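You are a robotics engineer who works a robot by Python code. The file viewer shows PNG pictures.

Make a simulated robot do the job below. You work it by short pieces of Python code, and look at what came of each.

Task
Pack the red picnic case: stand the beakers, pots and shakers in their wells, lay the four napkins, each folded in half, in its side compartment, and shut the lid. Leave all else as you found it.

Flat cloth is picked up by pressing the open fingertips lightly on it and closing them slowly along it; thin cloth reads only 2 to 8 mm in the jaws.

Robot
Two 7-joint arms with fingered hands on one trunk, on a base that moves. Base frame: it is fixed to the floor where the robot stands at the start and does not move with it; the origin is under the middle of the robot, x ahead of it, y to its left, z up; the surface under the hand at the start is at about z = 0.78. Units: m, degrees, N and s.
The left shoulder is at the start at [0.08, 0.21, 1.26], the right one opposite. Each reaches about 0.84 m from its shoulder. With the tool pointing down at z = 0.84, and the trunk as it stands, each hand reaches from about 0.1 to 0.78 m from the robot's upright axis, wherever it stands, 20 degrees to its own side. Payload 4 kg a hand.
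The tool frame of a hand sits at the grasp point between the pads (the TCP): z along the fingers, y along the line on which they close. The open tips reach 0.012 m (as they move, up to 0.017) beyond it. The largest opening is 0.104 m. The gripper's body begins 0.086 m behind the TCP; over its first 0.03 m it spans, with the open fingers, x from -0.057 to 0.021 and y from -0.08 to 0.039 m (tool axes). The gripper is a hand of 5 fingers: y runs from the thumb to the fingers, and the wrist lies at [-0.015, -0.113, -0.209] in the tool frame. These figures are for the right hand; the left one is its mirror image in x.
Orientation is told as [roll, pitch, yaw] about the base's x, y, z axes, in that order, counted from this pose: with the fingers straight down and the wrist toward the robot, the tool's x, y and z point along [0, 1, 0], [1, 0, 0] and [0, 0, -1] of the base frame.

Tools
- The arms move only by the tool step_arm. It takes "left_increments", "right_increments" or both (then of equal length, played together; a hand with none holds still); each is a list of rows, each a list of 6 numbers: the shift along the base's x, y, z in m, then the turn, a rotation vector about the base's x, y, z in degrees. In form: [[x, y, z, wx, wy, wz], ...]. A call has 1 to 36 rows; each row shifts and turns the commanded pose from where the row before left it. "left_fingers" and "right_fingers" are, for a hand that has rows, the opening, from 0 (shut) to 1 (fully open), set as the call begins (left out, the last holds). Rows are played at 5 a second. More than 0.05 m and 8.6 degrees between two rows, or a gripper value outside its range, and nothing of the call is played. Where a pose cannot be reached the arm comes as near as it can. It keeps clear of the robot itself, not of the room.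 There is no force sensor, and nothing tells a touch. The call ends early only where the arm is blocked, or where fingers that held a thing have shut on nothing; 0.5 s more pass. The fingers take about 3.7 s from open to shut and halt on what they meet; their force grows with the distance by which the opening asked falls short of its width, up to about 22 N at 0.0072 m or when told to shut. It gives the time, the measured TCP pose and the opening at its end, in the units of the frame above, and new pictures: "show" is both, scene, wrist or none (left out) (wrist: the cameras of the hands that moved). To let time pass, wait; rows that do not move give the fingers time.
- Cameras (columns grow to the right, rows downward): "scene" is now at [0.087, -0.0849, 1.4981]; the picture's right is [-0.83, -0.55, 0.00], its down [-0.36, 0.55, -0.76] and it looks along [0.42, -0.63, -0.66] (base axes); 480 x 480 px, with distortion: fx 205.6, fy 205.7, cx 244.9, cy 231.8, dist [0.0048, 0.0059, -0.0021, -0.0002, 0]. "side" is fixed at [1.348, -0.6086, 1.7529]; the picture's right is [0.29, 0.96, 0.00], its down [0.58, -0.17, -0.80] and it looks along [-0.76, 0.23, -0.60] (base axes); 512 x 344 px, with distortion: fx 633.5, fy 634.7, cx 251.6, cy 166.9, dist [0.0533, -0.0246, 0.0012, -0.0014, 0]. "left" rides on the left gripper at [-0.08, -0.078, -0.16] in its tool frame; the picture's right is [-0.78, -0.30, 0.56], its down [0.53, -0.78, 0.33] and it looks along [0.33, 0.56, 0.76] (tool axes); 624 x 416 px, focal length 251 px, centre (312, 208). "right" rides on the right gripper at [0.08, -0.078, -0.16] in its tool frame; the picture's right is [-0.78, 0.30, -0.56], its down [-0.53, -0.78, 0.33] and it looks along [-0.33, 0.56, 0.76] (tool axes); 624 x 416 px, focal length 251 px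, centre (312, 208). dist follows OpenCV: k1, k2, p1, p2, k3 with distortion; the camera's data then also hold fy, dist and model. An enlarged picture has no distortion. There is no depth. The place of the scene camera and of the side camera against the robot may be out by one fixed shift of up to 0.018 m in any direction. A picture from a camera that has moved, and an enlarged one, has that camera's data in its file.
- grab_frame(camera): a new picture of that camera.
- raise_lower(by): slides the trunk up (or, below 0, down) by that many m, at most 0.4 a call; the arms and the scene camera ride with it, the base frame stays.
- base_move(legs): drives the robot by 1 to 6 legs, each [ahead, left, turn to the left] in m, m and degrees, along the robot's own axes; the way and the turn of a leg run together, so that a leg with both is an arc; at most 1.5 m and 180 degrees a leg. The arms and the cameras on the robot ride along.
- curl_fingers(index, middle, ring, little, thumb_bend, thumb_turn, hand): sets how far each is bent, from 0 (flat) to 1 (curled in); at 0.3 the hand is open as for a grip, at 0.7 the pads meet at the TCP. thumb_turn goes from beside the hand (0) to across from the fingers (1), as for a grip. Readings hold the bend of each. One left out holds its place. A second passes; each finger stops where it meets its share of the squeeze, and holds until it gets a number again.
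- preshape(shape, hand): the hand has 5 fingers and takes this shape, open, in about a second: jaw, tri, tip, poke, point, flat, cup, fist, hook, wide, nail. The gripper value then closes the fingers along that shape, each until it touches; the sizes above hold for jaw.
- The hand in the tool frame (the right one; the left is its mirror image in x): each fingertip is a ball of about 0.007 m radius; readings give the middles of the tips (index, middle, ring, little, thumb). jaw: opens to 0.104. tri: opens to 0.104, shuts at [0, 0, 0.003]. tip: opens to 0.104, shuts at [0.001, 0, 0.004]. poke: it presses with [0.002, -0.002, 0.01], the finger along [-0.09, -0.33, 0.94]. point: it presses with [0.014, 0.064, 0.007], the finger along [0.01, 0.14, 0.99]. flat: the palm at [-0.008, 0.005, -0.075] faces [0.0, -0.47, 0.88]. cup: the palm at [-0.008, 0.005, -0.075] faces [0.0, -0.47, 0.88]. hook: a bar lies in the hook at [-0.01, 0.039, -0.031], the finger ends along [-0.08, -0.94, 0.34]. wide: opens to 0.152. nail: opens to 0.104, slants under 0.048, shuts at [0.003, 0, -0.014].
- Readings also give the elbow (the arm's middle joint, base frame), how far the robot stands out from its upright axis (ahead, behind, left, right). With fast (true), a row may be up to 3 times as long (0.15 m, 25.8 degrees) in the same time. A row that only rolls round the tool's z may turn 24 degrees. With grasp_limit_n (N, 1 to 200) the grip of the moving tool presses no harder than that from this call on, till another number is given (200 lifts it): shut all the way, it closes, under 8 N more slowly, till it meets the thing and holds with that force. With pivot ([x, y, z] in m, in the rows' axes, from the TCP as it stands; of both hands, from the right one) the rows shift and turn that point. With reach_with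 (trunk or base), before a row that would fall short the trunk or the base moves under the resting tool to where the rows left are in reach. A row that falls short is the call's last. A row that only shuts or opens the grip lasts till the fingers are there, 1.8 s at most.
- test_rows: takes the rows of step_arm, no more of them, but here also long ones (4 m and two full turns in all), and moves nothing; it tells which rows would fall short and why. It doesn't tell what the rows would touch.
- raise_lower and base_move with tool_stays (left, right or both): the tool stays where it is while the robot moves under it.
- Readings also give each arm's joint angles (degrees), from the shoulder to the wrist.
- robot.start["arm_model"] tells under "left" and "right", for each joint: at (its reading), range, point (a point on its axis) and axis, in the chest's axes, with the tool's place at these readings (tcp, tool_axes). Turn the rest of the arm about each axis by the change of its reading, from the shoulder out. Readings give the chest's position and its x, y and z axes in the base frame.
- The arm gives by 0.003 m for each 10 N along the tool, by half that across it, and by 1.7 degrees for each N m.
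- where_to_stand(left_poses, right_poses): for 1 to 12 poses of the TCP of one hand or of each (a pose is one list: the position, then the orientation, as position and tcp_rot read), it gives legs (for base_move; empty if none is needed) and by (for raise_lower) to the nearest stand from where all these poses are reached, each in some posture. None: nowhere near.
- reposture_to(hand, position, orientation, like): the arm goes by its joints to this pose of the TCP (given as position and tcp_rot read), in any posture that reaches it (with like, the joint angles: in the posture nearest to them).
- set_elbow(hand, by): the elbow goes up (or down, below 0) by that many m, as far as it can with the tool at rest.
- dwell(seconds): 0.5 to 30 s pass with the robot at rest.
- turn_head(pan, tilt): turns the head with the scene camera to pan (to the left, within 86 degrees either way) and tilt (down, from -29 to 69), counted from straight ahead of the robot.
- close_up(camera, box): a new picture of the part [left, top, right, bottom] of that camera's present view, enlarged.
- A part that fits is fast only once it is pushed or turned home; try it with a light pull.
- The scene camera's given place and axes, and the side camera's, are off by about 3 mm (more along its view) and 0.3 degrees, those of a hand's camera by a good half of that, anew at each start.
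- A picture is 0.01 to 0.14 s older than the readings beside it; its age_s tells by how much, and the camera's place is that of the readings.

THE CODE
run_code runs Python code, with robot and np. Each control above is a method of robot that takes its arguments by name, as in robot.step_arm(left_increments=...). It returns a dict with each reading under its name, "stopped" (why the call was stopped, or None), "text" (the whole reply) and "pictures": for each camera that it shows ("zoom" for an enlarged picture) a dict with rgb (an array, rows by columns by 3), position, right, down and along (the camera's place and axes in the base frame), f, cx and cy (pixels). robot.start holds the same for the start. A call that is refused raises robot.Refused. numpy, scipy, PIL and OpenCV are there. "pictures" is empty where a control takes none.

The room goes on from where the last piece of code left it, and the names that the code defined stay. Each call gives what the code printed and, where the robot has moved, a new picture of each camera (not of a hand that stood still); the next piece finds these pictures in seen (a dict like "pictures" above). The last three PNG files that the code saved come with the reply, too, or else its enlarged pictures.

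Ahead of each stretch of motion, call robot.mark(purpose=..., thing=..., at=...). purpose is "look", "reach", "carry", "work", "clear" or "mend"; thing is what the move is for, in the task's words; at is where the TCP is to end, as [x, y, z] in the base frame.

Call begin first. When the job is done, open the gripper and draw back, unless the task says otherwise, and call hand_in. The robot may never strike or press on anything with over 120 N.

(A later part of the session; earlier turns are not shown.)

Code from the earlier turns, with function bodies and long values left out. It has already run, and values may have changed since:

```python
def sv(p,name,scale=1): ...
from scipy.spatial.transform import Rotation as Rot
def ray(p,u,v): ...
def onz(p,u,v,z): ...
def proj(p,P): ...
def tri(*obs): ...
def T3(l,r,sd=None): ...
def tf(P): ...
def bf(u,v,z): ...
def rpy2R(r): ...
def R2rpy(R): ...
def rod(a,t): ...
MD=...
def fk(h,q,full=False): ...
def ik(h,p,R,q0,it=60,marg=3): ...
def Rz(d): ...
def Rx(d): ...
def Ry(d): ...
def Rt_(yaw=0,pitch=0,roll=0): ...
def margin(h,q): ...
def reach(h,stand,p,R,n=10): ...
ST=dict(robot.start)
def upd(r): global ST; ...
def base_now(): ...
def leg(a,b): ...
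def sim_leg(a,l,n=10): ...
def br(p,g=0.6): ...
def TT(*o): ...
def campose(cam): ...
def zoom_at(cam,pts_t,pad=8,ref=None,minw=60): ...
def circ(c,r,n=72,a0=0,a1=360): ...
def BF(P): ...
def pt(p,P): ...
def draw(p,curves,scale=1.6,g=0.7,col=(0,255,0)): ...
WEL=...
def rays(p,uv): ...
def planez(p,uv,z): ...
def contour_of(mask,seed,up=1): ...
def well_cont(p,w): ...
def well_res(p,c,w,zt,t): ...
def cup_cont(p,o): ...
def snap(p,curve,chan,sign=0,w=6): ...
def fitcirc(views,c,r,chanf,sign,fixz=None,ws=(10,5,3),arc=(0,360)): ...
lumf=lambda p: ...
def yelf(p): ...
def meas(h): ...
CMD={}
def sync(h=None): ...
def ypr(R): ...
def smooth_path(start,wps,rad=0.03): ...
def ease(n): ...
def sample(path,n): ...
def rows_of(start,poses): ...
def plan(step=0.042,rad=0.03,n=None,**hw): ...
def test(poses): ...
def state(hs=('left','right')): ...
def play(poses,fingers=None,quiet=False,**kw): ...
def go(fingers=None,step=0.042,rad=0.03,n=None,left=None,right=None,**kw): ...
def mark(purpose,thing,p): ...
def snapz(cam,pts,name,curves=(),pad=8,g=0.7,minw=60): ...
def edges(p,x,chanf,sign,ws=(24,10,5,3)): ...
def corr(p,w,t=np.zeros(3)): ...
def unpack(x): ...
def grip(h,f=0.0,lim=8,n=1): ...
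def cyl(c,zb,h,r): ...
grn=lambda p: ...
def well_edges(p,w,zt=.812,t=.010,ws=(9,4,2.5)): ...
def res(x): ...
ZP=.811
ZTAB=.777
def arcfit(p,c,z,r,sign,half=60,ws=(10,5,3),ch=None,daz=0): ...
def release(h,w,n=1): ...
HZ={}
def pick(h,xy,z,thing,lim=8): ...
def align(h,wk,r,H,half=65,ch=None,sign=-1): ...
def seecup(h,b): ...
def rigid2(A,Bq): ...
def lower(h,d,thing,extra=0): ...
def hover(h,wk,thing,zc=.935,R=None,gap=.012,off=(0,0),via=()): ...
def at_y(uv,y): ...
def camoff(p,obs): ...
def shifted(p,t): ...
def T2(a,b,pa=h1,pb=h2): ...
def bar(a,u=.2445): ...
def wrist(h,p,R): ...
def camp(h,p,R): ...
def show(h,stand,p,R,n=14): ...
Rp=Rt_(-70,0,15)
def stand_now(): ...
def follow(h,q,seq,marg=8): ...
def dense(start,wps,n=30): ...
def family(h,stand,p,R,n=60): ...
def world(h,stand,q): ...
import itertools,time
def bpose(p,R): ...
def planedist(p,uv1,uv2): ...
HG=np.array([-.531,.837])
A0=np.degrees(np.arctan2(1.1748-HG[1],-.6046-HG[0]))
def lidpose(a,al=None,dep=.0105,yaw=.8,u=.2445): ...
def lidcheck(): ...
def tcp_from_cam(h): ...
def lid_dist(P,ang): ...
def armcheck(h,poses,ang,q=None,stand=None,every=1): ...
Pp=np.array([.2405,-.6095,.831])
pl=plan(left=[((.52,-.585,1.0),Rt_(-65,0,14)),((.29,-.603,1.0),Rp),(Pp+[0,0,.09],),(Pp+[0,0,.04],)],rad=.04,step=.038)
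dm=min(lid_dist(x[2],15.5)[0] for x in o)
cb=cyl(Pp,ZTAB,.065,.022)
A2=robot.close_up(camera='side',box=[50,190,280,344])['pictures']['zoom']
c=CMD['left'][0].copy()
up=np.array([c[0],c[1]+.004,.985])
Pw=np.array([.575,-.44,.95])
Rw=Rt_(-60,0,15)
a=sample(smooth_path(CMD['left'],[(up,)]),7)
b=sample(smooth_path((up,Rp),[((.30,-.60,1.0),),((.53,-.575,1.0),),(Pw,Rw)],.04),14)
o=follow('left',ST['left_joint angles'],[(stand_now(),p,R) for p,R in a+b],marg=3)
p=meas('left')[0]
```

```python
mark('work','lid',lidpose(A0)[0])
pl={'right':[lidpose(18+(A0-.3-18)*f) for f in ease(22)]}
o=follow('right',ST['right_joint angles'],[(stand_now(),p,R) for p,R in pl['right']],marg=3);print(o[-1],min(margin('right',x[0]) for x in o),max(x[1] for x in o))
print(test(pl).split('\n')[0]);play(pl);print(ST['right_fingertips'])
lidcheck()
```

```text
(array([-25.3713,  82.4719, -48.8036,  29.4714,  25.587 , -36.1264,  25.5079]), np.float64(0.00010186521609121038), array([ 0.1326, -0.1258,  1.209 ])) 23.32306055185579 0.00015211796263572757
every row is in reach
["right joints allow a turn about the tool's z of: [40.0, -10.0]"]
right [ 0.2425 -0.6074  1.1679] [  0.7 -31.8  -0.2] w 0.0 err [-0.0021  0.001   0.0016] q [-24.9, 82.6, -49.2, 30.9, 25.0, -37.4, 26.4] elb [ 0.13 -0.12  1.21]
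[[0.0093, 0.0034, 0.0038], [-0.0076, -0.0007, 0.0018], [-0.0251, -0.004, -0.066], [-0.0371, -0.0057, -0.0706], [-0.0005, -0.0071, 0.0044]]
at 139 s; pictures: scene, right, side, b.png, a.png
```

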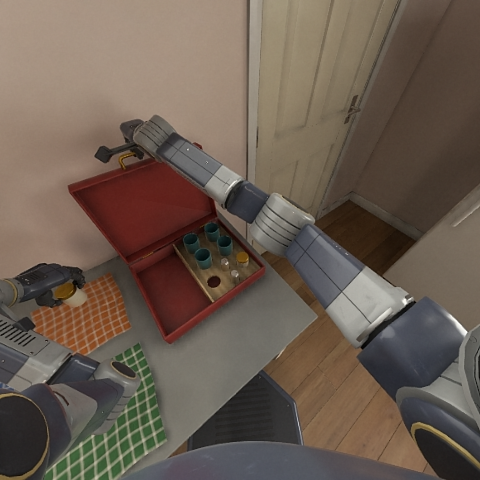

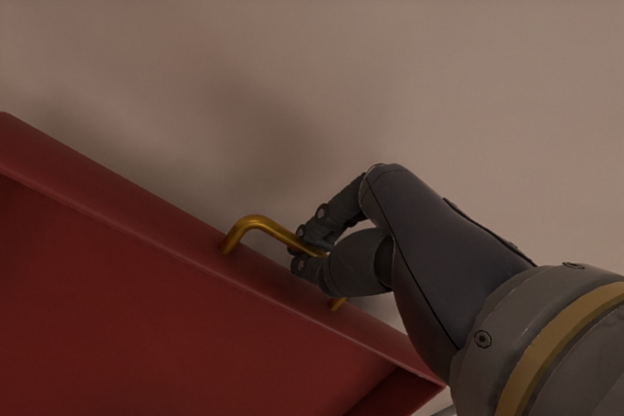

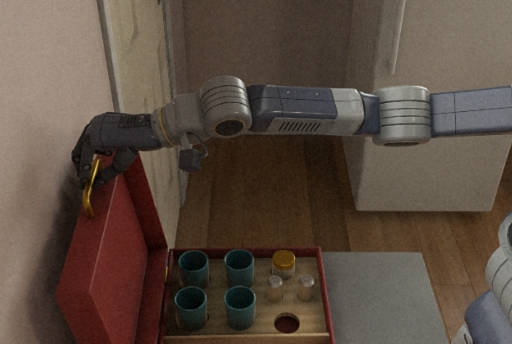

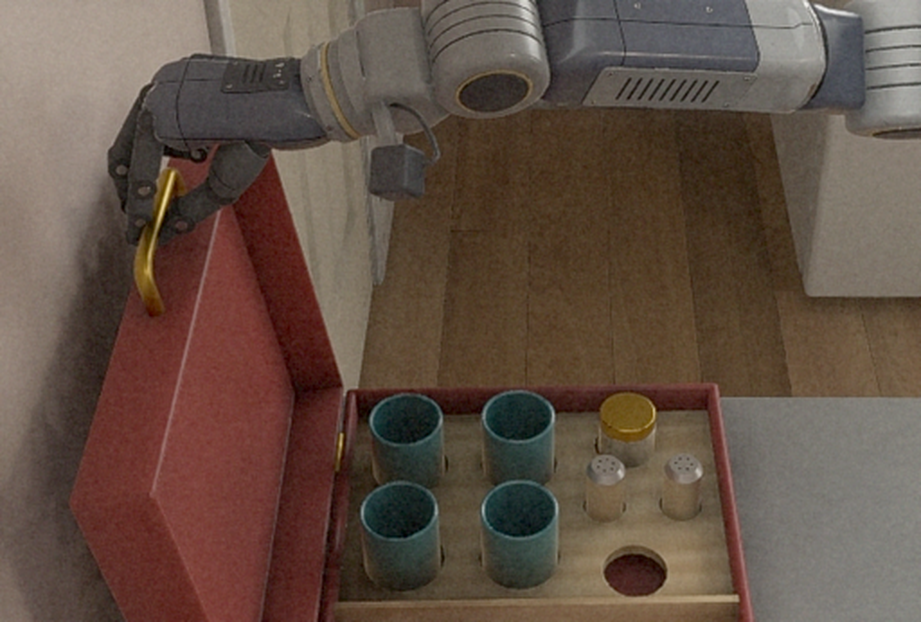

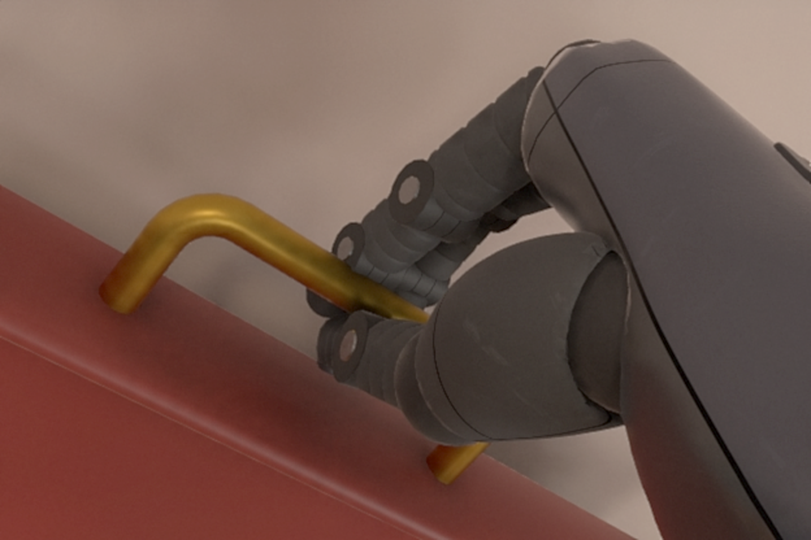

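```python
NAP=dict(green=[(.770,-.040),(.741,-.291),(.503,-.278),(.52,-.03)],orange=[(.751,-.331),(.749,-.579),(.505,-.575),(.505,-.335)],red=[(1.043,-.037),(1.037,-.285),(.796,-.286),(.798,-.037)],blue=[(1.041,-.340),(1.015,-.586),(.785,-.575),(.799,-.329)])
NC={k:np.mean(v,0) for k,v in NAP.items()}
def quick(h,stand,p,R):
    """best crude margin over the elbow circle, elbow not above the shoulder by much"""
    su,sv_,hd,zc=stand;Rc=Rz(-90+hd);S=Rc@np.array([.0777,.21 if h=='left' else -.21,0])+[su,sv_,zc]
    W=wrist(h,p,R);d=W-S;L=np.linalg.norm(d)
    if L>.6: return -(L-.6)*500
    q4=2*np.degrees(np.arccos(L/.6014))-9.5
    e=d/L;a=np.cross(e,[0,0,1.]);a/=np.linalg.norm(a)+1e-9;b=np.cross(e,a);ps=np.radians(np.arange(0,360,15))
    E=S+d/2+np.sqrt(.3007**2-L*L/4)*(np.cos(ps)[:,None]*a+np.sin(ps)[:,None]*b)
    f=(W-E)/.3007;ax=R@np.array([0,.6018,.7987]);q6=np.degrees(np.arccos(np.clip(f@ax,-1,1)))
    ok=(E[:,2]<zc+.02)&(E[:,2]>.9)
    side=(E-(S+d/2))@(Rc@np.array([0,1. if h=='left' else -1,0]));ok&=side>-.08
    if not ok.any(): return -50
    return min(q4-2,147-q4,(115-q6[ok]).max())
def pairposes(c,axis,z,cfg,tilt=0,half=.085):
    """axis: 0 = left hand far (-v), 90 = left hand at +u ; cfg = (left yaw, right yaw, left far?)"""
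    out={}
    for h,yw in (('left',cfg[0]),('right',cfg[1])):
        sg=(1 if h=='left' else -1)*(1 if cfg[2] else -1);M=Rz(axis)
        out[h]=(np.array([c[0],c[1],z])+M@np.array([0,-sg*half,0]),M@Ry(tilt)@Rt_(yw))
    return out
print(pairposes([0,0],0,0,(-90,90,1),30)['left'][1][:,2])
CFG=dict(same=(-90,-90,1),B=(-90,90,1),B2=(-90,90,0))
stands=[(u,v,hd,zc) for u in np.arange(.37,.96,.055) for v in (.0,.06,.12,.18,.24,.30) for hd in (-60,-45,-30,-15,0,15,30) for zc in (1.2,1.28,1.36) if min(np.hypot(u-.04,v+.04),np.hypot(u-1.03,v+.04))>.335]
print(len(stands));t0=time.time()
def score(st,PP): return min(quick(h,st,*P[h]) for P in PP for h in P)
LAY={n:[pairposes((.29,-.372),0,.95,c),pairposes((.37,-.372),0,.825,c,30)] for n,c in CFG.items()}
SL={n:np.array([score(st,LAY[n]) for st in stands]) for n in CFG}
SP={}
for k in NC:
    for n,c in CFG.items():
        for ax in ((0,90) if n=='same' else (0,)):
            PP=[pairposes(NC[k],ax,z,c) for z in (.79,.95)];SP[k,n,ax]=np.array([score(st,PP) for st in stands])
            m=np.minimum(SP[k,n,ax],SL[n]);i=np.argsort(-m)[:3];j=np.argmax(SP[k,n,ax])
            print(k,n,ax,[(np.round(stands[a],2).tolist(),round(m[a])) for a in i],'| pick only',np.round(stands[j],2),round(SP[k,n,ax][j]))
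print(time.time()-t0)
```

```text
[-0.5    0.    -0.866]
987
green same 0 [([0.53, 0.0, -15.0, 1.36], 24), ([0.59, 0.0, -15.0, 1.36], 24), ([0.53, 0.0, -30.0, 1.36], 21)] | pick only [ 0.59  0.   30.    1.36] 51
green same 90 [([0.64, 0.0, -45.0, 1.36], 27), ([0.64, 0.0, -30.0, 1.36], 24), ([0.59, 0.0, -30.0, 1.36], 23)] | pick only [ 0.42  0.3  15.    1.36] 52
green B 0 [([0.37, 0.12, -15.0, 1.2], 40), ([0.42, 0.0, -45.0, 1.36], 38), ([0.48, 0.0, -60.0, 1.36], 38)] | pick only [  0.48   0.24 -15.     1.28] 58
green B2 0 [([0.37, 0.12, 30.0, 1.2], 35), ([0.37, 0.06, 15.0, 1.36], 33), ([0.37, 0.06, 30.0, 1.28], 30)] | pick only [ 0.42  0.24 30.    1.28] 59
orange same 0 [([0.64, 0.0, -30.0, 1.28], 20), ([0.64, 0.0, -15.0, 1.28], 14), ([0.64, 0.0, -45.0, 1.2], 13)] | pick only [  0.7    0.06 -30.     1.2 ] 31
orange same 90 [([0.53, 0.0, -15.0, 1.36], 30), ([0.64, 0.0, -30.0, 1.36], 30), ([0.59, 0.0, -30.0, 1.36], 28)] | pick only [0.64 0.12 0.   1.28] 57
orange B 0 [([0.59, 0.0, -15.0, 1.28], 49), ([0.64, 0.0, -30.0, 1.28], 48), ([0.53, 0.06, -15.0, 1.2], 46)] | pick only [  0.64   0.   -30.     1.2 ] 57
orange B2 0 [([0.53, 0.0, 30.0, 1.28], 53), ([0.48, 0.0, 30.0, 1.28], 50), ([0.59, 0.0, 15.0, 1.28], 48)] | pick only [ 0.59  0.   30.    1.2 ] 58
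red same 0 [([0.7, 0.06, -60.0, 1.2], -2), ([0.7, 0.06, -30.0, 1.2], -5), ([0.7, 0.06, -45.0, 1.2], -5)] | pick only [  0.92   0.3  -30.     1.2 ] 28
red same 90 [([0.64, 0.0, -30.0, 1.36], 31), ([0.64, 0.0, -45.0, 1.36], 28), ([0.59, 0.0, -15.0, 1.36], 20)] | pick only [ 0.7   0.3  15.    1.36] 49
red B 0 [([0.59, 0.0, -15.0, 1.28], 40), ([0.64, 0.06, -45.0, 1.28], 39), ([0.64, 0.0, -45.0, 1.36], 39)] | pick only [  0.81   0.24 -15.     1.28] 58
red B2 0 [([0.53, 0.0, 30.0, 1.28], 42), ([0.53, 0.0, 15.0, 1.28], 37), ([0.53, 0.06, 30.0, 1.28], 36)] | pick only [ 0.75  0.24 30.    1.28] 58
blue same 0 [([0.64, 0.0, 15.0, 1.2], -24), ([0.59, 0.0, 30.0, 1.2], -32), ([0.64, 0.0, 15.0, 1.28], -34)] | pick only [ 0.7   0.06 15.    1.2 ] -19
blue same 90 [([0.64, 0.0, -15.0, 1.28], 15), ([0.59, 0.0, 0.0, 1.28], 12), ([0.53, 0.0, 15.0, 1.28], 12)] | pick only [ 0.7   0.12 15.    1.28] 44
blue B 0 [([0.64, 0.0, -15.0, 1.2], 31), ([0.59, 0.0, 0.0, 1.2], 28), ([0.64, 0.0, -15.0, 1.28], 6)] | pick only [0.64 0.   0.   1.2 ] 36
blue B2 0 [([0.59, 0.0, 30.0, 1.2], 31), ([0.64, 0.0, 30.0, 1.2], 23), ([0.64, 0.0, 15.0, 1.2], 20)] | pick only [ 0.64  0.   30.    1.2 ] 40
3.3568873405456543
at 139 s; pictures: none, as the robot has not moved
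```

```python
cB=CFG['B'];LV=-.374
def napseq(c,n=1):
    K=[pairposes(c,0,.83,cB),pairposes(c,0,.79,cB),pairposes(c,0,.91,cB),pairposes((.47,LV),0,.96,cB),pairposes((.295,LV),0,.95,cB,5),pairposes((.29,LV),0,.885,cB,10),pairposes((.375,LV),0,.825,cB,30),pairposes((.43,LV),0,.93,cB,25)]
    return {h:[K[0][h]]+sum([dense(K[i][h],[K[i+1][h]],4) for i in range(len(K)-1)],[]) for h in K[0]}
def bodyclear(h,stand,q):
    su,sv_,hd,zc=stand;pts=fk(h,q,True)[2];P=np.linspace(pts[3],pts[5],6)
    d=np.c_[np.maximum(np.maximum(-.25-P[:,0],P[:,0]-.09),0),np.maximum(np.abs(P[:,1])-.15,0),np.maximum(np.maximum(-.16-P[:,2],P[:,2]-.2),0)]
    o=np.array([.078,-.21 if h=='left' else .21,0])
    return min(np.linalg.norm(d,axis=1).min(),np.linalg.norm(P-o,axis=1).min()-.075)
def evalseq(h,stand,seq,n=14):
    best=None
    for q in family(h,stand,*seq[0],n=n):
        o=follow(h,q,[(stand,p,R) for p,R in seq],marg=2)
        m=min(margin(h,x[0]) for x in o);e=max(x[1] for x in o);bc=min(bodyclear(h,stand,x[0]) for x in o);ez=min(x[2][2] for x in o)
        sc=min(m,(bc-.05)*500) if e<.002 else -100*e
        if best is None or sc>best[0]: best=(round(sc,1),round(m),round(bc,3),round(ez,2),q.round(),o[-5][0].round(),o[1][2].round(2),o[-5][2].round(2))
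    return best
t0=time.time()
for k,st in [('green',stand_now()),('green',(.40,.13,-15,1.24)),('green',(.44,.13,-20,1.24)),('orange',(.60,.02,-15,1.24)),('blue',(.62,.0,-12,1.22)),('red',(.64,.06,-30,1.3))]:
    sq=napseq(NC[k]);print(k,np.round(st,2))
    for h in sq: print('   ',h,evalseq(h,st,sq[h]))
print(time.time()-t0)
```

```text
green [  0.4    0.12 -31.8    1.26]
    left (np.float64(-6.8), 2, np.float64(0.217), np.float64(1.03), array([-42., -57.,  67.,  98.,  91., -76., -96.]), array([-105.,  -47.,   90.,   57.,  126.,  -61., -104.]), array([0.78, 0.03, 1.1 ]), array([ 0.7 , -0.2 ,  1.05]))
    right (np.float64(6.3), 40, np.float64(0.063), np.float64(1.1), array([-47.,  61., -96.,  67.,  67., -37.,  -4.]), array([-33.,  70., -97.,  42.,  87., -66., -47.]), array([ 0.23, -0.09,  1.11]), array([ 0.17, -0.12,  1.16]))
green [  0.4    0.13 -15.     1.24]
    left (np.float64(2.0), 2, np.float64(0.178), np.float64(0.95), array([ 103.,   16.,  -67.,   97.,   53., -112.,  -96.]), array([  29.,   44.,  -42.,   37.,   98.,  -74., -100.]), array([0.66, 0.02, 0.95]), array([ 0.64, -0.19,  1.01]))
    right (np.float64(19.1), 35, np.float64(0.088), np.float64(1.05), array([-30.,  53., -89.,  78.,  50., -47.,   6.]), array([ -7.,  66., -91.,  62.,  73., -72., -34.]), array([ 0.22, -0.13,  1.06]), array([ 0.12, -0.16,  1.12]))
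green [  0.44   0.13 -20.     1.24]
    left (np.float64(-18.4), 2, np.float64(0.159), np.float64(0.94), array([ -59.,  -12.,   98.,  103.,   51., -112.,  -95.]), array([-105.,  -24.,  104.,   76.,   92.,  -58.,  -90.]), array([0.66, 0.02, 0.95]), array([ 0.72, -0.07,  0.96]))
    right (np.float64(19.6), 20, np.float64(0.089), np.float64(0.99), array([-29.,  36., -70.,  83.,  41., -59., -13.]), array([-10.,  53., -68.,  62.,  53., -84., -45.]), array([ 0.23, -0.04,  0.99]), array([ 0.16, -0.1 ,  1.06]))
orange [  0.6    0.02 -15.     1.24]
    left (np.float64(34.1), 34, np.float64(0.198), np.float64(0.98), array([ 40.,  47., -63.,  63.,  74., -73., -68.]), array([ 11.,  33., -49.,  57.,  92., -46., -81.]), array([ 0.89, -0.29,  1.03]), array([ 0.79, -0.26,  0.98]))
    right (np.float64(26.7), 27, np.float64(0.241), np.float64(1.05), array([  8.,  54., -87.,  74.,  81., -55., -47.]), array([  44.,   59., -106.,  101.,   61.,  -77.,  -42.]), array([ 0.27, -0.22,  1.06]), array([ 0.15, -0.12,  1.09]))
blue [  0.62   0.   -12.     1.22]
    left (np.float64(3.4), 3, np.float64(0.108), np.float64(1.11), array([  10.,   71.,   98.,   53.,  -58., -103., -145.]), array([ -51.,   71.,  122.,   59.,  -18.,  -78., -126.]), array([ 0.78, -0.4 ,  1.12]), array([ 0.55, -0.24,  1.13]))
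    right (np.float64(24.2), 24, np.float64(0.191), np.float64(1.09), array([-42.,  69., -87.,  34.,  97., -42., -36.]), array([  49.,   77., -118.,  109.,   72.,  -63.,  -35.]), array([ 0.53, -0.28,  1.11]), array([ 0.14, -0.16,  1.16]))
red [  0.64   0.06 -30.     1.3 ]
    left (np.float64(2.0), 2, np.float64(0.139), np.float64(1.0), array([ -16.,  -22.,   84.,   92.,   53., -111., -122.]), array([ -17.,   31.,   37.,   43.,   54.,  -64., -102.]), array([ 0.85, -0.02,  1.02]), array([ 0.67, -0.2 ,  1.04]))
    right (np.float64(-7.9), 10, np.float64(0.034), np.float64(1.03), array([-64.,  38., -59.,  60.,  39., -46., -11.]), array([ 13.,  36., -64.,  70.,  39., -87., -75.]), array([ 0.51, -0.06,  1.06]), array([ 0.29, -0.02,  1.05]))
5.252488136291504
at 139 s; pictures: none, as the robot has not moved
```

```python
def bfk(h,Q):
    m=MD[h];N=len(Q);R=np.tile(np.eye(3),(N,1,1));t=np.zeros((N,3));pts=np.empty((N,7,3));axs=np.empty((N,7,3))
    for i in range(7):
        a=m['A'][i];P=m['P'][i];pts[:,i]=R@P+t;axs[:,i]=R@a
        K=np.array([[0,-a[2],a[1]],[a[2],0,-a[0]],[-a[1],a[0],0]]);x=np.radians(Q[:,i]-m['at'][i])[:,None,None]
        Ri=np.eye(3)+np.sin(x)*K+(1-np.cos(x))*(K@K);ti=P-Ri@P
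        t=np.einsum('nij,nj->ni',R,ti)+t;R=R@Ri
    return R@m['tcp']+t,R@m['Rt'],pts,axs
def bik(h,Pc,Rc,Q,it):
    lo=MD[h]['rng'][:,0];hi=MD[h]['rng'][:,1]
    for k in range(it+1):
        t,Rr,pts,axs=bfk(h,Q);e=np.c_[Pc-t,.25*Rot.from_matrix(Rc@Rr.transpose(0,2,1)).as_rotvec()]
        if k==it: break
        J=np.concatenate([np.cross(axs,t[:,None]-pts),.25*axs],2).transpose(0,2,1)
        dq=np.degrees(np.einsum('nji,nj->ni',J,np.linalg.solve(J@J.transpose(0,2,1)+4e-4*np.eye(6),e[...,None])[...,0]))
        dq*=np.minimum(1,20/np.abs(dq).max(1,keepdims=True).clip(1e-9));Q=np.clip(Q+dq,lo,hi)
    return Q,np.linalg.norm(e,axis=1),pts
INIT={'left':np.array([[-40,50,90,70,-60,-55,10],[0,50,10,70,20,-70,-60],[40,47,-63,63,74,-73,-68],[-20,60,70,70,-20,-70,-90],[-80,20,70,100,-20,-70,0.]])}
INIT['right']=INIT['left']*[-1,1,-1,1,-1,1,-1]
def bsearch(h,SS,seq):
    SS=np.array(SS);ni=len(INIT[h]);S=np.repeat(SS,ni,0);Q=np.tile(INIT[h],(len(SS),1))
    Rc=Rot.from_euler('z',(S[:,2]-90)[:,None],degrees=True).as_matrix();o=S[:,[0,1,3]];sc=np.full(len(S),99.);lo=MD[h]['rng'][:,0];hi=MD[h]['rng'][:,1]
    for i,(p,R) in enumerate(seq):
        Q,e,pts=bik(h,np.einsum('nji,nj->ni',Rc,p-o),Rc.transpose(0,2,1)@R,Q,14 if i==0 else 3)
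        if i==0: Q0=Q.copy()
        m=np.minimum(Q-lo,hi-Q).min(1);m=np.where(e<.004,m,-e*300)
        P=pts[:,3,None]+(pts[:,5]-pts[:,3])[:,None]*np.linspace(0,1,4)[None,:,None]
        d=np.stack([np.maximum(np.maximum(-.25-P[...,0],P[...,0]-.09),0),np.maximum(np.abs(P[...,1])-.15,0),np.maximum(-.16-P[...,2],0)],-1)
        bc=np.minimum(np.linalg.norm(d,axis=2).min(1),np.linalg.norm(P-[.078,-.21 if h=='left' else .21,0],axis=2).min(1)-.075)
        ez=pts[:,3,2]+S[:,3]
        sc=np.minimum(sc,np.minimum(np.minimum(m,(bc-.05)*500),(ez-.90)*500))
    sc=sc.reshape(-1,ni);j=sc.argmax(1);return sc.max(1),Q0.reshape(-1,ni,7)[np.arange(len(SS)),j]
def napseq(c,cfg,ax=0,parts=(0,7),nd=2):
    K=[pairposes(c,ax,.83,cfg),pairposes(c,ax,.79,cfg),pairposes(c,ax,.90,cfg),pairposes((.47,LV),0,.955,cfg),pairposes((.295,LV),0,.945,cfg,5),pairposes((.29,LV),0,.885,cfg,10),pairposes((.375,LV),0,.825,cfg,30),pairposes((.42,LV),0,.91,cfg,25)][parts[0]:parts[1]+1]
    return {h:[K[0][h]]+sum([dense(K[i][h],[K[i+1][h]],5 if (i+parts[0])==2 else nd) for i in range(len(K)-1)],[]) for h in K[0]}
stands=[(u,v,hd,zc) for u in np.arange(.38,.71,.064) for v in (-.02,.04,.10,.16) for hd in (-45,-30,-15,0,15,30) for zc in (1.22,1.30,1.38) if min(np.hypot(u-.04,v+.04),np.hypot(u-1.03,v+.04))>.335]
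t0=time.time();RES={}
for k in NC:
    for n in ('B','B2'):
        sq=napseq(NC[k],CFG[n]);a=bsearch('left',stands,sq['left']);b=bsearch('right',stands,sq['right']);RES[k,n]=(a,b);m=np.minimum(a[0],b[0])
        print(k,n,[(np.round(stands[i],2).tolist(),round(a[0][i]),round(b[0][i])) for i in np.argsort(-m)[:4]])
print(time.time()-t0)
```

```text
green B [([0.51, 0.04, -30.0, 1.38], 18, 24), ([0.64, 0.1, -30.0, 1.3], 18, 24), ([0.7, 0.04, -45.0, 1.3], 17, 20), ([0.7, 0.04, -45.0, 1.38], 26, 17)]
green B2 [([0.51, 0.04, 15.0, 1.38], 28, 32), ([0.64, 0.04, 0.0, 1.38], 22, 24), ([0.57, 0.04, 0.0, 1.38], 19, 36), ([0.57, 0.04, 15.0, 1.38], 20, 17)]
orange B [([0.57, 0.04, -15.0, 1.3], 36, 36), ([0.51, 0.04, -15.0, 1.3], 35, 37), ([0.64, -0.02, -30.0, 1.38], 37, 32), ([0.51, -0.02, -15.0, 1.3], 32, 32)]
orange B2 [([0.57, -0.02, 0.0, 1.3], 31, 29), ([0.64, -0.02, 0.0, 1.3], 39, 29), ([0.64, 0.04, 0.0, 1.22], 29, 27), ([0.57, 0.04, 15.0, 1.3], 42, 26)]
red B [([0.7, 0.04, -45.0, 1.38], 13, 10), ([0.51, 0.04, 0.0, 1.3], 5, 8), ([0.51, 0.1, 0.0, 1.22], 3, 24), ([0.44, 0.04, 15.0, 1.22], 3, 12)]
red B2 [([0.51, 0.1, 30.0, 1.3], 8, 17), ([0.51, 0.04, 30.0, 1.38], 8, 9), ([0.44, 0.04, 30.0, 1.3], 3, 3), ([0.51, 0.04, 30.0, 1.3], 2, 9)]
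blue B [([0.64, -0.02, -15.0, 1.22], 15, 22), ([0.57, -0.02, 0.0, 1.22], 17, 11), ([0.64, -0.02, 0.0, 1.22], 20, 6), ([0.64, -0.02, -15.0, 1.3], 22, 6)]
blue B2 [([0.64, -0.02, 15.0, 1.22], 15, 12), ([0.64, 0.04, 30.0, 1.22], 10, 3), ([0.57, 0.04, 30.0, 1.22], 19, -11), ([0.7, 0.04, 15.0, 1.22], -12, 15)]
8.576386451721191
at 139 s; pictures: none, as the robot has not moved
```

```python
def best(seqs,stands,top=4):
    L=[(bsearch('left',stands,sq['left']),bsearch('right',stands,sq['right'])) for sq in seqs]
    m=np.min([np.minimum(a[0],b[0]) for a,b in L],0)
    for i in np.argsort(-m)[:top]: print('  ',np.round(stands[i],2),[(round(a[0][i]),round(b[0][i]),a[1][i].round().astype(int).tolist(),b[1][i].round().astype(int).tolist()) for a,b in L])
def grid(us,vs,hs,zs): return [(u,v,hd,zc) for u in us for v in vs for hd in hs for zc in zs if min(np.hypot(u-.04,v+.04),np.hypot(u-1.03,v+.04))>.335]
print('green+orange');best([napseq(NC['green'],cB),napseq(NC['orange'],cB)],grid(np.arange(.5,.71,.04),(.02,.05,.08,.11),(-45,-37,-30,-22,-15),(1.26,1.3,1.34,1.38)))
print('blue');best([napseq(NC['blue'],cB)],grid(np.arange(.56,.71,.035),(-.04,-.02,.0,.03),(-30,-22,-15,-8,0),(1.18,1.22,1.26,1.3)))
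print('red pick');best([napseq(NC['red'],cB,parts=(0,2))],grid(np.arange(.66,.96,.05),(.1,.15,.2,.25,.3),(-30,-15,0,15),(1.22,1.26,1.3,1.34)))
print('lay');best([napseq(NC['red'],cB,parts=(3,7))],grid(np.arange(.38,.71,.05),(.0,.04,.08,.12,.16),(-37,-30,-15,0),(1.22,1.26,1.3,1.34)))
```

```text
green+orange
   [  0.66   0.05 -37.     1.3 ] [(19, 17, [-3, -33, 12, 115, 41, -67, -71], [45, 29, -128, 104, 50, -60, -51]), (38, 17, [64, 38, -63, 63, 69, -70, -73], [-27, 57, -74, 32, 99, -60, -84])]
   [  0.62   0.08 -22.     1.3 ] [(19, 16, [-4, -18, 10, 107, 39, -80, -77], [48, 27, -129, 104, 42, -55, -36]), (21, 27, [36, 50, -58, 40, 79, -67, -82], [-14, 55, -77, 40, 95, -56, -75])]
   [  0.7    0.05 -37.     1.3 ] [(21, 15, [-8, -29, 7, 113, 35, -64, -61], [51, 34, -130, 105, 57, -59, -57]), (34, 19, [58, 39, -63, 61, 69, -66, -69], [-22, 57, -76, 34, 100, -63, -87])]
   [  0.7    0.05 -37.     1.26] [(15, 16, [-8, -28, 8, 121, 34, -71, -56], [48, 36, -125, 112, 57, -64, -51]), (37, 30, [60, 41, -63, 67, 68, -71, -64], [-17, 66, -95, 42, 117, -58, -83])]
blue
   [  0.67  -0.04 -15.     1.3 ] [(22, 23, [72, 41, -66, 61, 74, -85, -98], [-39, 54, -75, 42, 77, -40, -36])]
   [  0.67  -0.02 -15.     1.3 ] [(24, 22, [67, 43, -64, 55, 76, -84, -99], [-41, 55, -73, 36, 82, -40, -43])]
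   [ 0.63  0.   -8.    1.26] [(22, 21, [53, 53, -61, 45, 82, -87, -100], [-38, 60, -72, 36, 80, -43, -36])]
   [  0.67   0.   -15.     1.26] [(21, 24, [65, 48, -62, 56, 78, -87, -95], [-39, 59, -72, 38, 82, -45, -41])]
red pick
   [  0.91   0.3  -15.     1.3 ] [(42, 57, [37, 42, -64, 57, 73, -66, -72], [12, 47, -90, 70, 80, -51, -55])]
   [0.86 0.25 0.   1.3 ] [(41, 43, [26, 43, -66, 57, 75, -67, -75], [34, 39, -103, 89, 59, -48, -33])]
   [  0.86   0.25 -15.     1.34] [(39, 55, [53, 32, -70, 65, 67, -68, -79], [6, 40, -92, 70, 70, -44, -48])]
   [0.91 0.3  0.   1.22] [(39, 45, [13, 55, -61, 51, 80, -70, -67], [39, 50, -95, 95, 72, -58, -38])]
lay
   [  0.58   0.   -30.     1.34] [(41, 38, [58, 31, -74, 95, 54, -74, -40], [25, 52, -94, 93, 83, -66, -57])]
   [  0.58   0.12 -37.     1.3 ] [(39, 38, [56, 47, -61, 78, 68, -76, -48], [-6, 74, -93, 58, 114, -64, -74])]
   [  0.53   0.04 -30.     1.34] [(38, 40, [63, 34, -70, 91, 61, -77, -50], [10, 54, -88, 83, 83, -64, -54])]
   [  0.58   0.04 -30.     1.34] [(43, 37, [53, 37, -69, 87, 60, -72, -43], [18, 55, -89, 84, 87, -67, -61])]
at 139 s; pictures: none, as the robot has not moved
```

```python
c,R=CMD['right'];mark('clear','lid',(0.03,-.27,1.12));release('right',.032)
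pl=plan(right=[(c-R[:,2]*.05,),((.19,-.47,1.22),Rt_(5,-22)),((0.02,-.27,1.10),Rt_(30,-5))],rad=.03)
play(pl)
Q=zoom_at('right',circ([.221,-.301,.811],.035,24),pad=8);E1,E2,x=well_edges(Q,[.221,-.301,.811,.0244],zt=ZP,ws=(20,8,3));print('wp2',x,len(E1),len(E2))
sv(draw(Q,[circ([*x,ZP],.0244,36)]),'c.png');WEL['wp2'][:2]=x
t=np.array([x[0],x[1],ZP+.013+HZ['left']]);Rq=Rt_(-30,0,15)
pl=plan(left=[((.40,-.36,.95),Rt_(-42,0,15)),((t[0],t[1],.935),Rq),(t,)],rad=.02,step=.036)
o=follow('left',ST['left_joint angles'],[(stand_now(),p,R) for p,R in pl['left']],marg=3);print(o[-1],min(margin('left',x[0]) for x in o),min(x[2][2] for x in o))
mark('carry','pot',(t[0],t[1],.839));play(pl);d=align('left','wp2',.022,.065)
```

```text
["right joints allow a turn about the tool's z of: [40.0, -10.0]"]
opened 0.032
["right joints allow a turn about the tool's z of: [210.0, -130.0]"]
right [ 0.0183 -0.2696  1.0987] [29.9 -5.1 -0.1] w 0.0325 err [-0.0017  0.0004 -0.0013] q [31.6, 60.8, -42.0, 87.0, 70.6, -91.6, -26.6] elb [-0.05  0.07  1.1 ]
wp2 [ 0.2203 -0.3003] 40 30
(array([-16.7581,  13.1909, -20.9656,  97.119 , -28.398 , -87.4125,  30.4568]), np.float64(3.898520662665052e-06), array([ 0.5038, -0.0923,  0.9639])) 12.983293872436818 0.9595623032816748
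["left joints allow a turn about the tool's z of: [220.0, -150.0]"]
left [ 0.2189 -0.2999  0.8762] [-30.1   0.2  14.7] w 0.0387 err [-0.0014  0.0004 -0.0009] q [-17.0, 12.9, -20.3, 97.6, -28.1, -87.0, 30.0] elb [ 0.5  -0.09  0.96]
well (array([ 0.219 , -0.2986]), 7e-05) foot (array([ 0.2205, -0.2998]), 0.00012) foot-tcp [0.0016 0.0001] corr [-0.0015  0.0012]
at 148 s; pictures: scene, right, left, side, c.png, a.png, b.png
```

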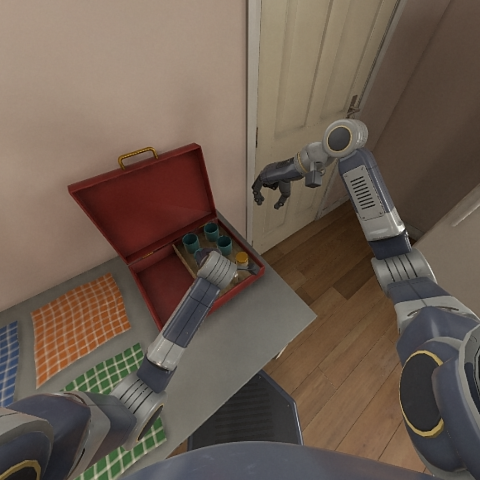

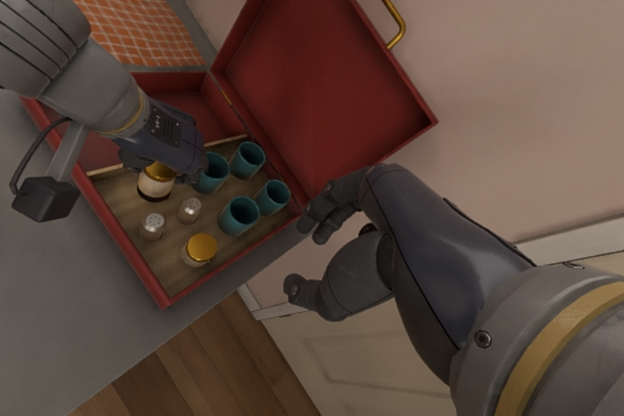

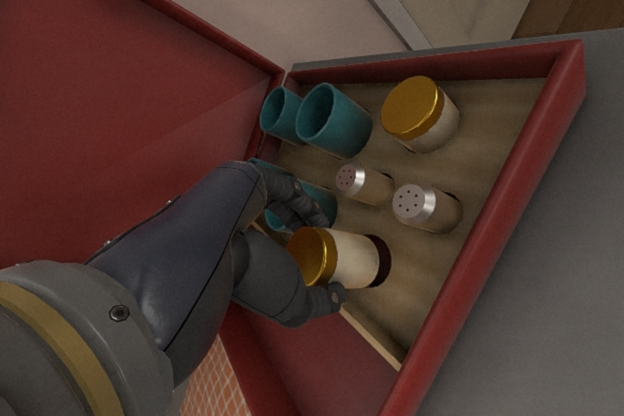

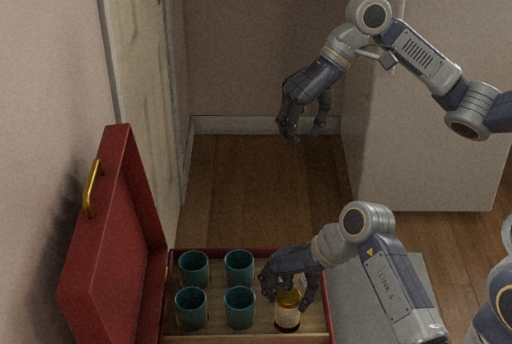

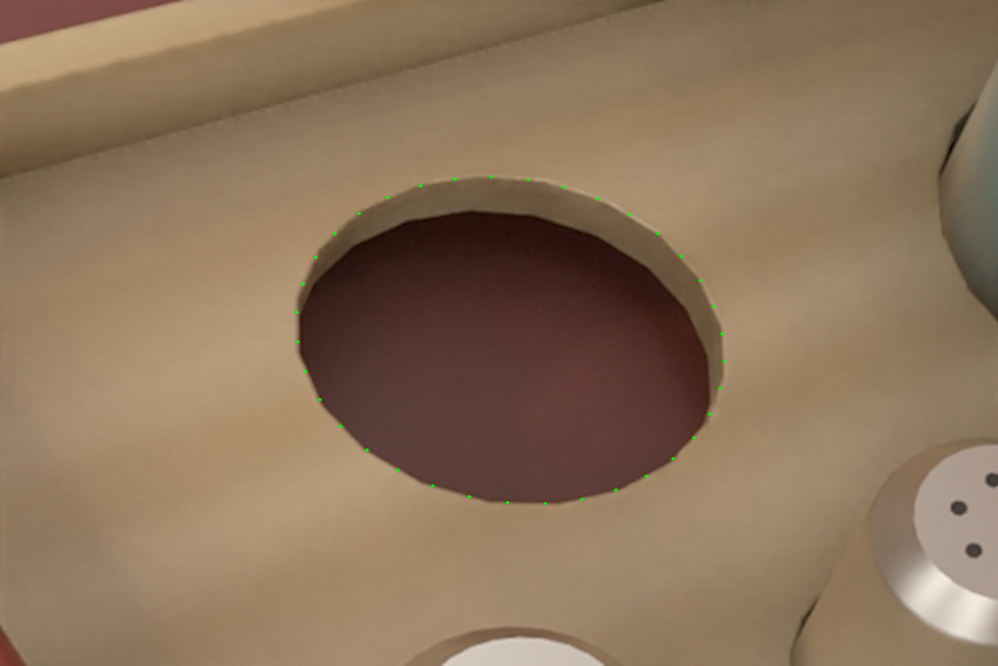

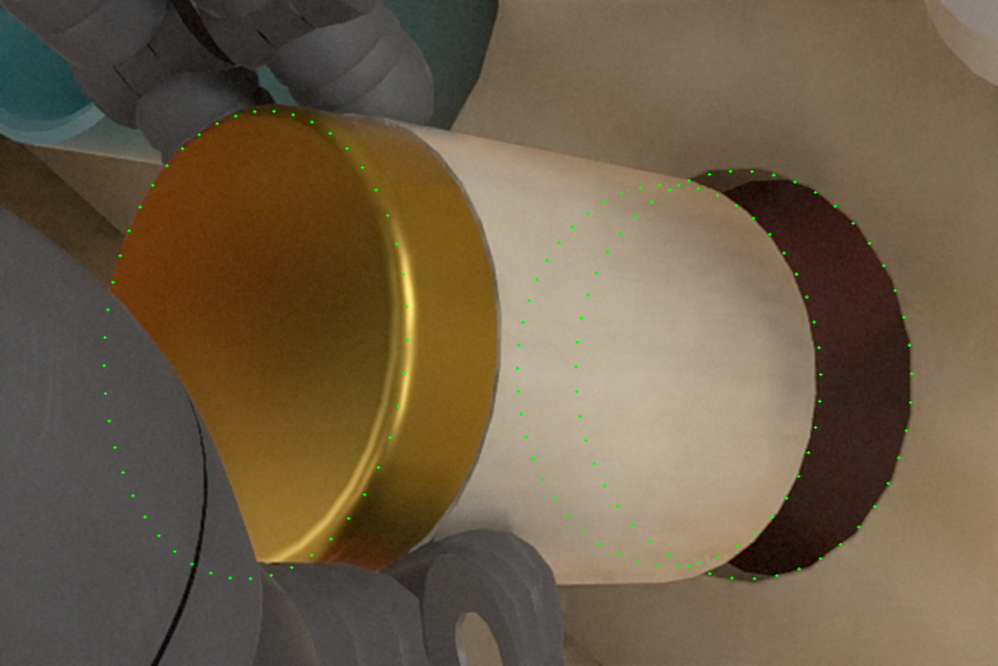

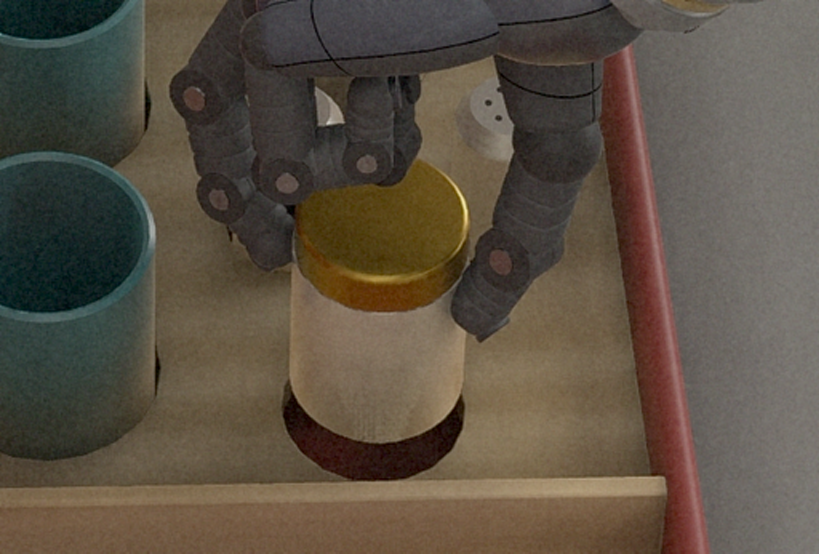

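```python
lower('left',[-.0008,.0002],'pot');snapz('side',np.vstack(cyl(WEL['wp2'],.8,.07,.05)),'a.png',pad=25)
snapz('left',np.vstack(cyl(WEL['wp2'],.8,.07,.03)),'b.png',pad=25)
```

```text
["left joints allow a turn about the tool's z of: [210.0, -140.0]"]
left [ 0.2177 -0.2999  0.8391] [-30.1   0.2  14.7] w 0.0387 err [-0.0019  0.0002 -0.0004] q [-16.8, 10.5, -20.3, 92.7, -29.2, -80.7, 33.3] elb [ 0.51 -0.08  0.96]
at 150 s; pictures: scene, left, side, a.png, b.png
```

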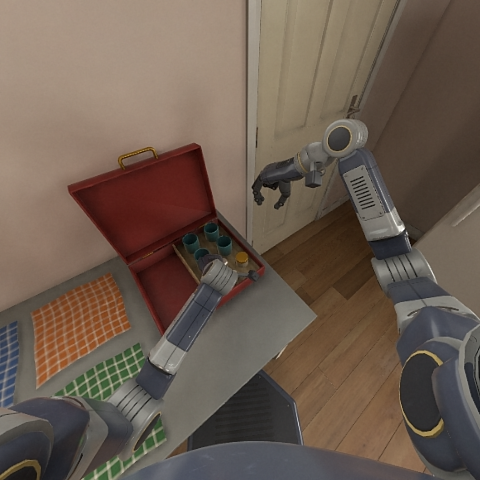

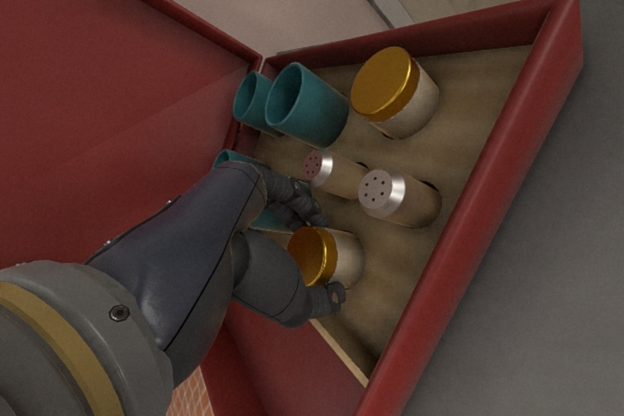

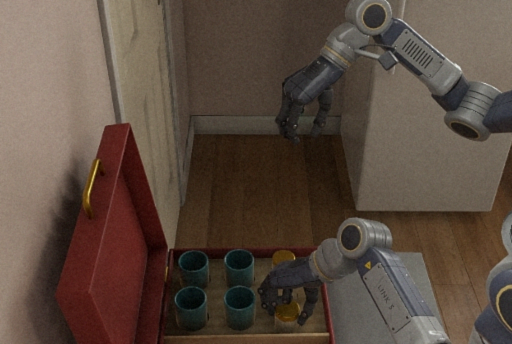

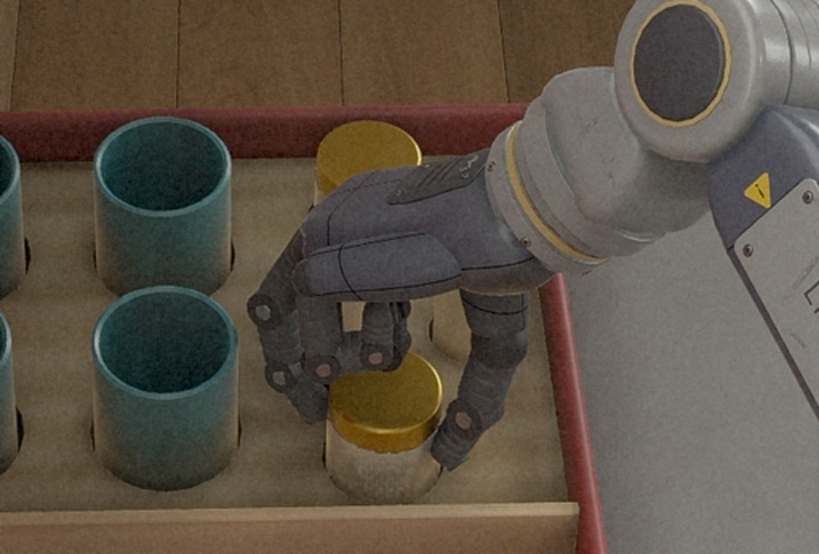

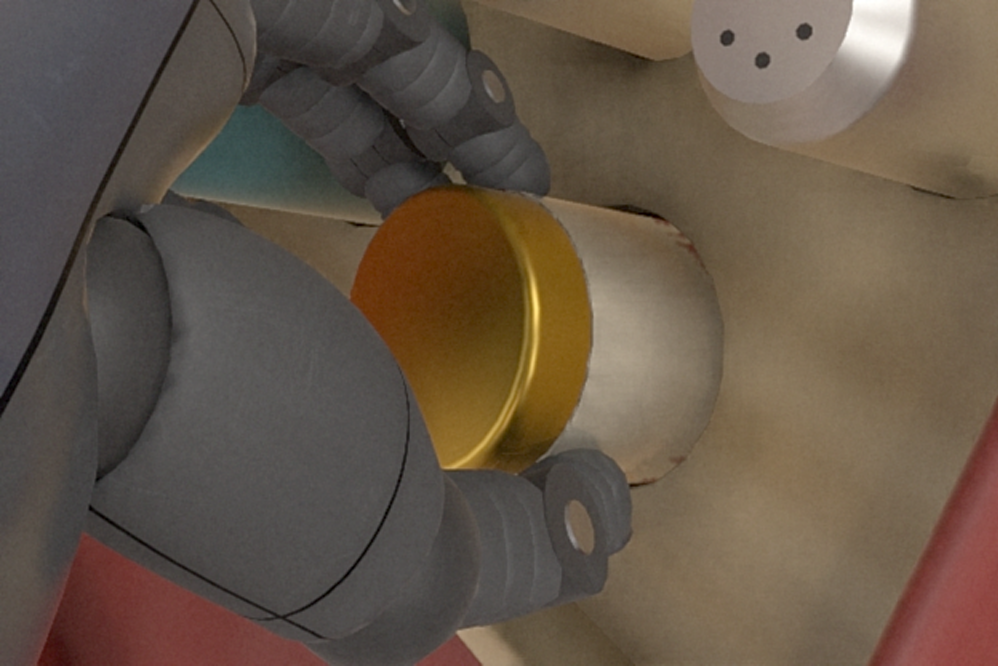

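```python
print('green pick');best([napseq(NC['green'],cB,parts=(0,2))],grid(np.arange(.46,.71,.04),(.16,.2,.24,.28,.32),(-30,-20,-10,0),(1.26,)),3)
print('orange');best([napseq(NC['orange'],cB)],grid(np.arange(.5,.71,.03),(.0,.025,.05,.075,.1),(-37,-30,-22,-15,-8),(1.26,)),4)
def rel(stand_from,stand_to,p,R):
    """pose that, held fixed to the trunk, becomes (p,R) once the base has gone from stand_from to stand_to"""
    M=Rz(stand_from[2]-stand_to[2]);q=M@(np.array(p)-[stand_to[0],stand_to[1],0])+[stand_from[0],stand_from[1],0];return q,M@R
SG=(.60,.28,-15,1.26);sn=stand_now()
PP=pairposes(NC['green'],0,.93,cB)
for h in PP:
    p,R=rel(sn,SG,*PP[h]);print(h,p,ypr(R))
    wps=[(CMD[h][0]+[0,0,.07],),(p,R)] if h=='left' else [(p,R)]
    seq=[(sn,a,b) for a,b in dense(CMD[h],wps,20)]
    seq+=[(SG,a,b) for a,b in dense(PP[h],[pairposes(NC['green'],0,.79,cB)[h]],6)]
    o=follow(h,ST[h+'_joint angles'],seq,marg=3);print([ (x[0].round(),x[2].round(2)) for x in (o[10],o[19],o[-1])],min(margin(h,x[0]) for x in o),max(x[1] for x in o))
```

```text
green pick
   [  0.7    0.28 -10.     1.26] [(45, 46, [20, 47, -64, 59, 72, -63, -58], [40, 48, -99, 89, 78, -58, -55])]
   [  0.7    0.32 -20.     1.26] [(43, 49, [33, 46, -63, 59, 72, -65, -62], [15, 53, -88, 71, 87, -60, -64])]
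   [  0.66   0.28 -10.     1.26] [(42, 48, [28, 45, -65, 63, 72, -66, -62], [32, 47, -97, 88, 75, -56, -49])]
orange
   [  0.53   0.05 -15.     1.26] [(33, 32, [43, 50, -61, 51, 79, -76, -82], [-11, 55, -78, 56, 83, -52, -51])]
   [ 0.56  0.05 -8.    1.26] [(32, 31, [26, 54, -59, 42, 82, -72, -81], [7, 52, -84, 67, 80, -53, -47])]
   [ 0.53  0.05 -8.    1.26] [(32, 31, [29, 54, -60, 42, 82, -74, -84], [0, 53, -82, 64, 79, -51, -45])]
   [ 0.5   0.05 -8.    1.26] [(31, 31, [32, 54, -60, 42, 82, -76, -87], [-6, 54, -80, 59, 79, -50, -44])]
left [ 0.2771 -0.3869  0.93  ] [-106.8    0.     0. ]
[(array([  1.,  16., -10., 105.,  12., -86., -27.]), array([ 0.51, -0.11,  0.97])), (array([  14.,   33.,   -6.,   81.,   41., -105.,  -69.]), array([ 0.49, -0.19,  1.  ])), (array([ 14.,  26.,  -6.,  64.,  39., -86., -85.]), array([0.78, 0.04, 0.98]))] 10.166973498474917 2.936966852317903e-05
right [ 0.3262 -0.2242  0.93  ] [73.2  0.   0. ]
[(array([ 22.,  47., -56.,  97.,  66., -87., -32.]), array([-0.  ,  0.05,  1.05])), (array([  5.,  43., -65.,  90.,  63., -78., -38.]), array([0.05, 0.02, 1.04])), (array([  6.,  32., -70.,  73.,  60., -62., -55.]), array([0.31, 0.12, 1.  ]))] 23.59892267190949 0.0001544186732256271
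at 150 s; pictures: none, as the robot has not moved
```

```python
c=CMD['left'][0].copy();mark('clear','pot',(c[0],c[1],.93));release('left',.052)
go(left=[((c[0],c[1],.93),)],step=.03,quiet=True)
sv(br(robot.close_up(camera='side',box=[150,215,350,344])['pictures']['zoom']),'a.png',1.6)
SG=(.66,.28,-10,1.26)
def drive(S,**kw):
    a=np.array(base_now());l=leg(a,np.array([S[0]+.002,S[1]+.004,S[2]-90]));P=sim_leg(a,l)
    cl=min(np.hypot(P[:,0]-.04,P[:,1]+.04).min(),np.hypot(P[:,0]-1.03,P[:,1]+.04).min());assert cl>.33,cl
    r=upd(robot.base_move(legs=[l],**kw));sync();print('stand',np.round(stand_now(),3),[x for x in r['text'].split('\n') if x.split(':')[0] not in robot.start]);state()
mark('reach','green napkin',(.637,-.245,.79));drive(SG)
```

```text
["left joints allow a turn about the tool's z of: [210.0, -140.0]"]
opened 0.0515
["left joints allow a turn about the tool's z of: [200.0, -110.0]"]
stand [  0.663   0.278 -10.1     1.26 ] []
left [ 0.6537 -0.1828  0.9294] [-8.5  0.  15.2] w 0.0515 err [0. 0. 0.] q [-18.1, 18.4, -19.9, 102.6, -27.2, -96.7, 25.8] elb [0.83 0.09 0.97]
right [ 0.4557 -0.2279  1.0989] [51.6 -5.2 -0.1] w 0.0325 err [0. 0. 0.] q [31.7, 60.8, -42.0, 87.0, 70.6, -91.6, -26.6] elb [0.26 0.06 1.1 ]
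at 155 s; pictures: scene, right, left, side, a.png
```

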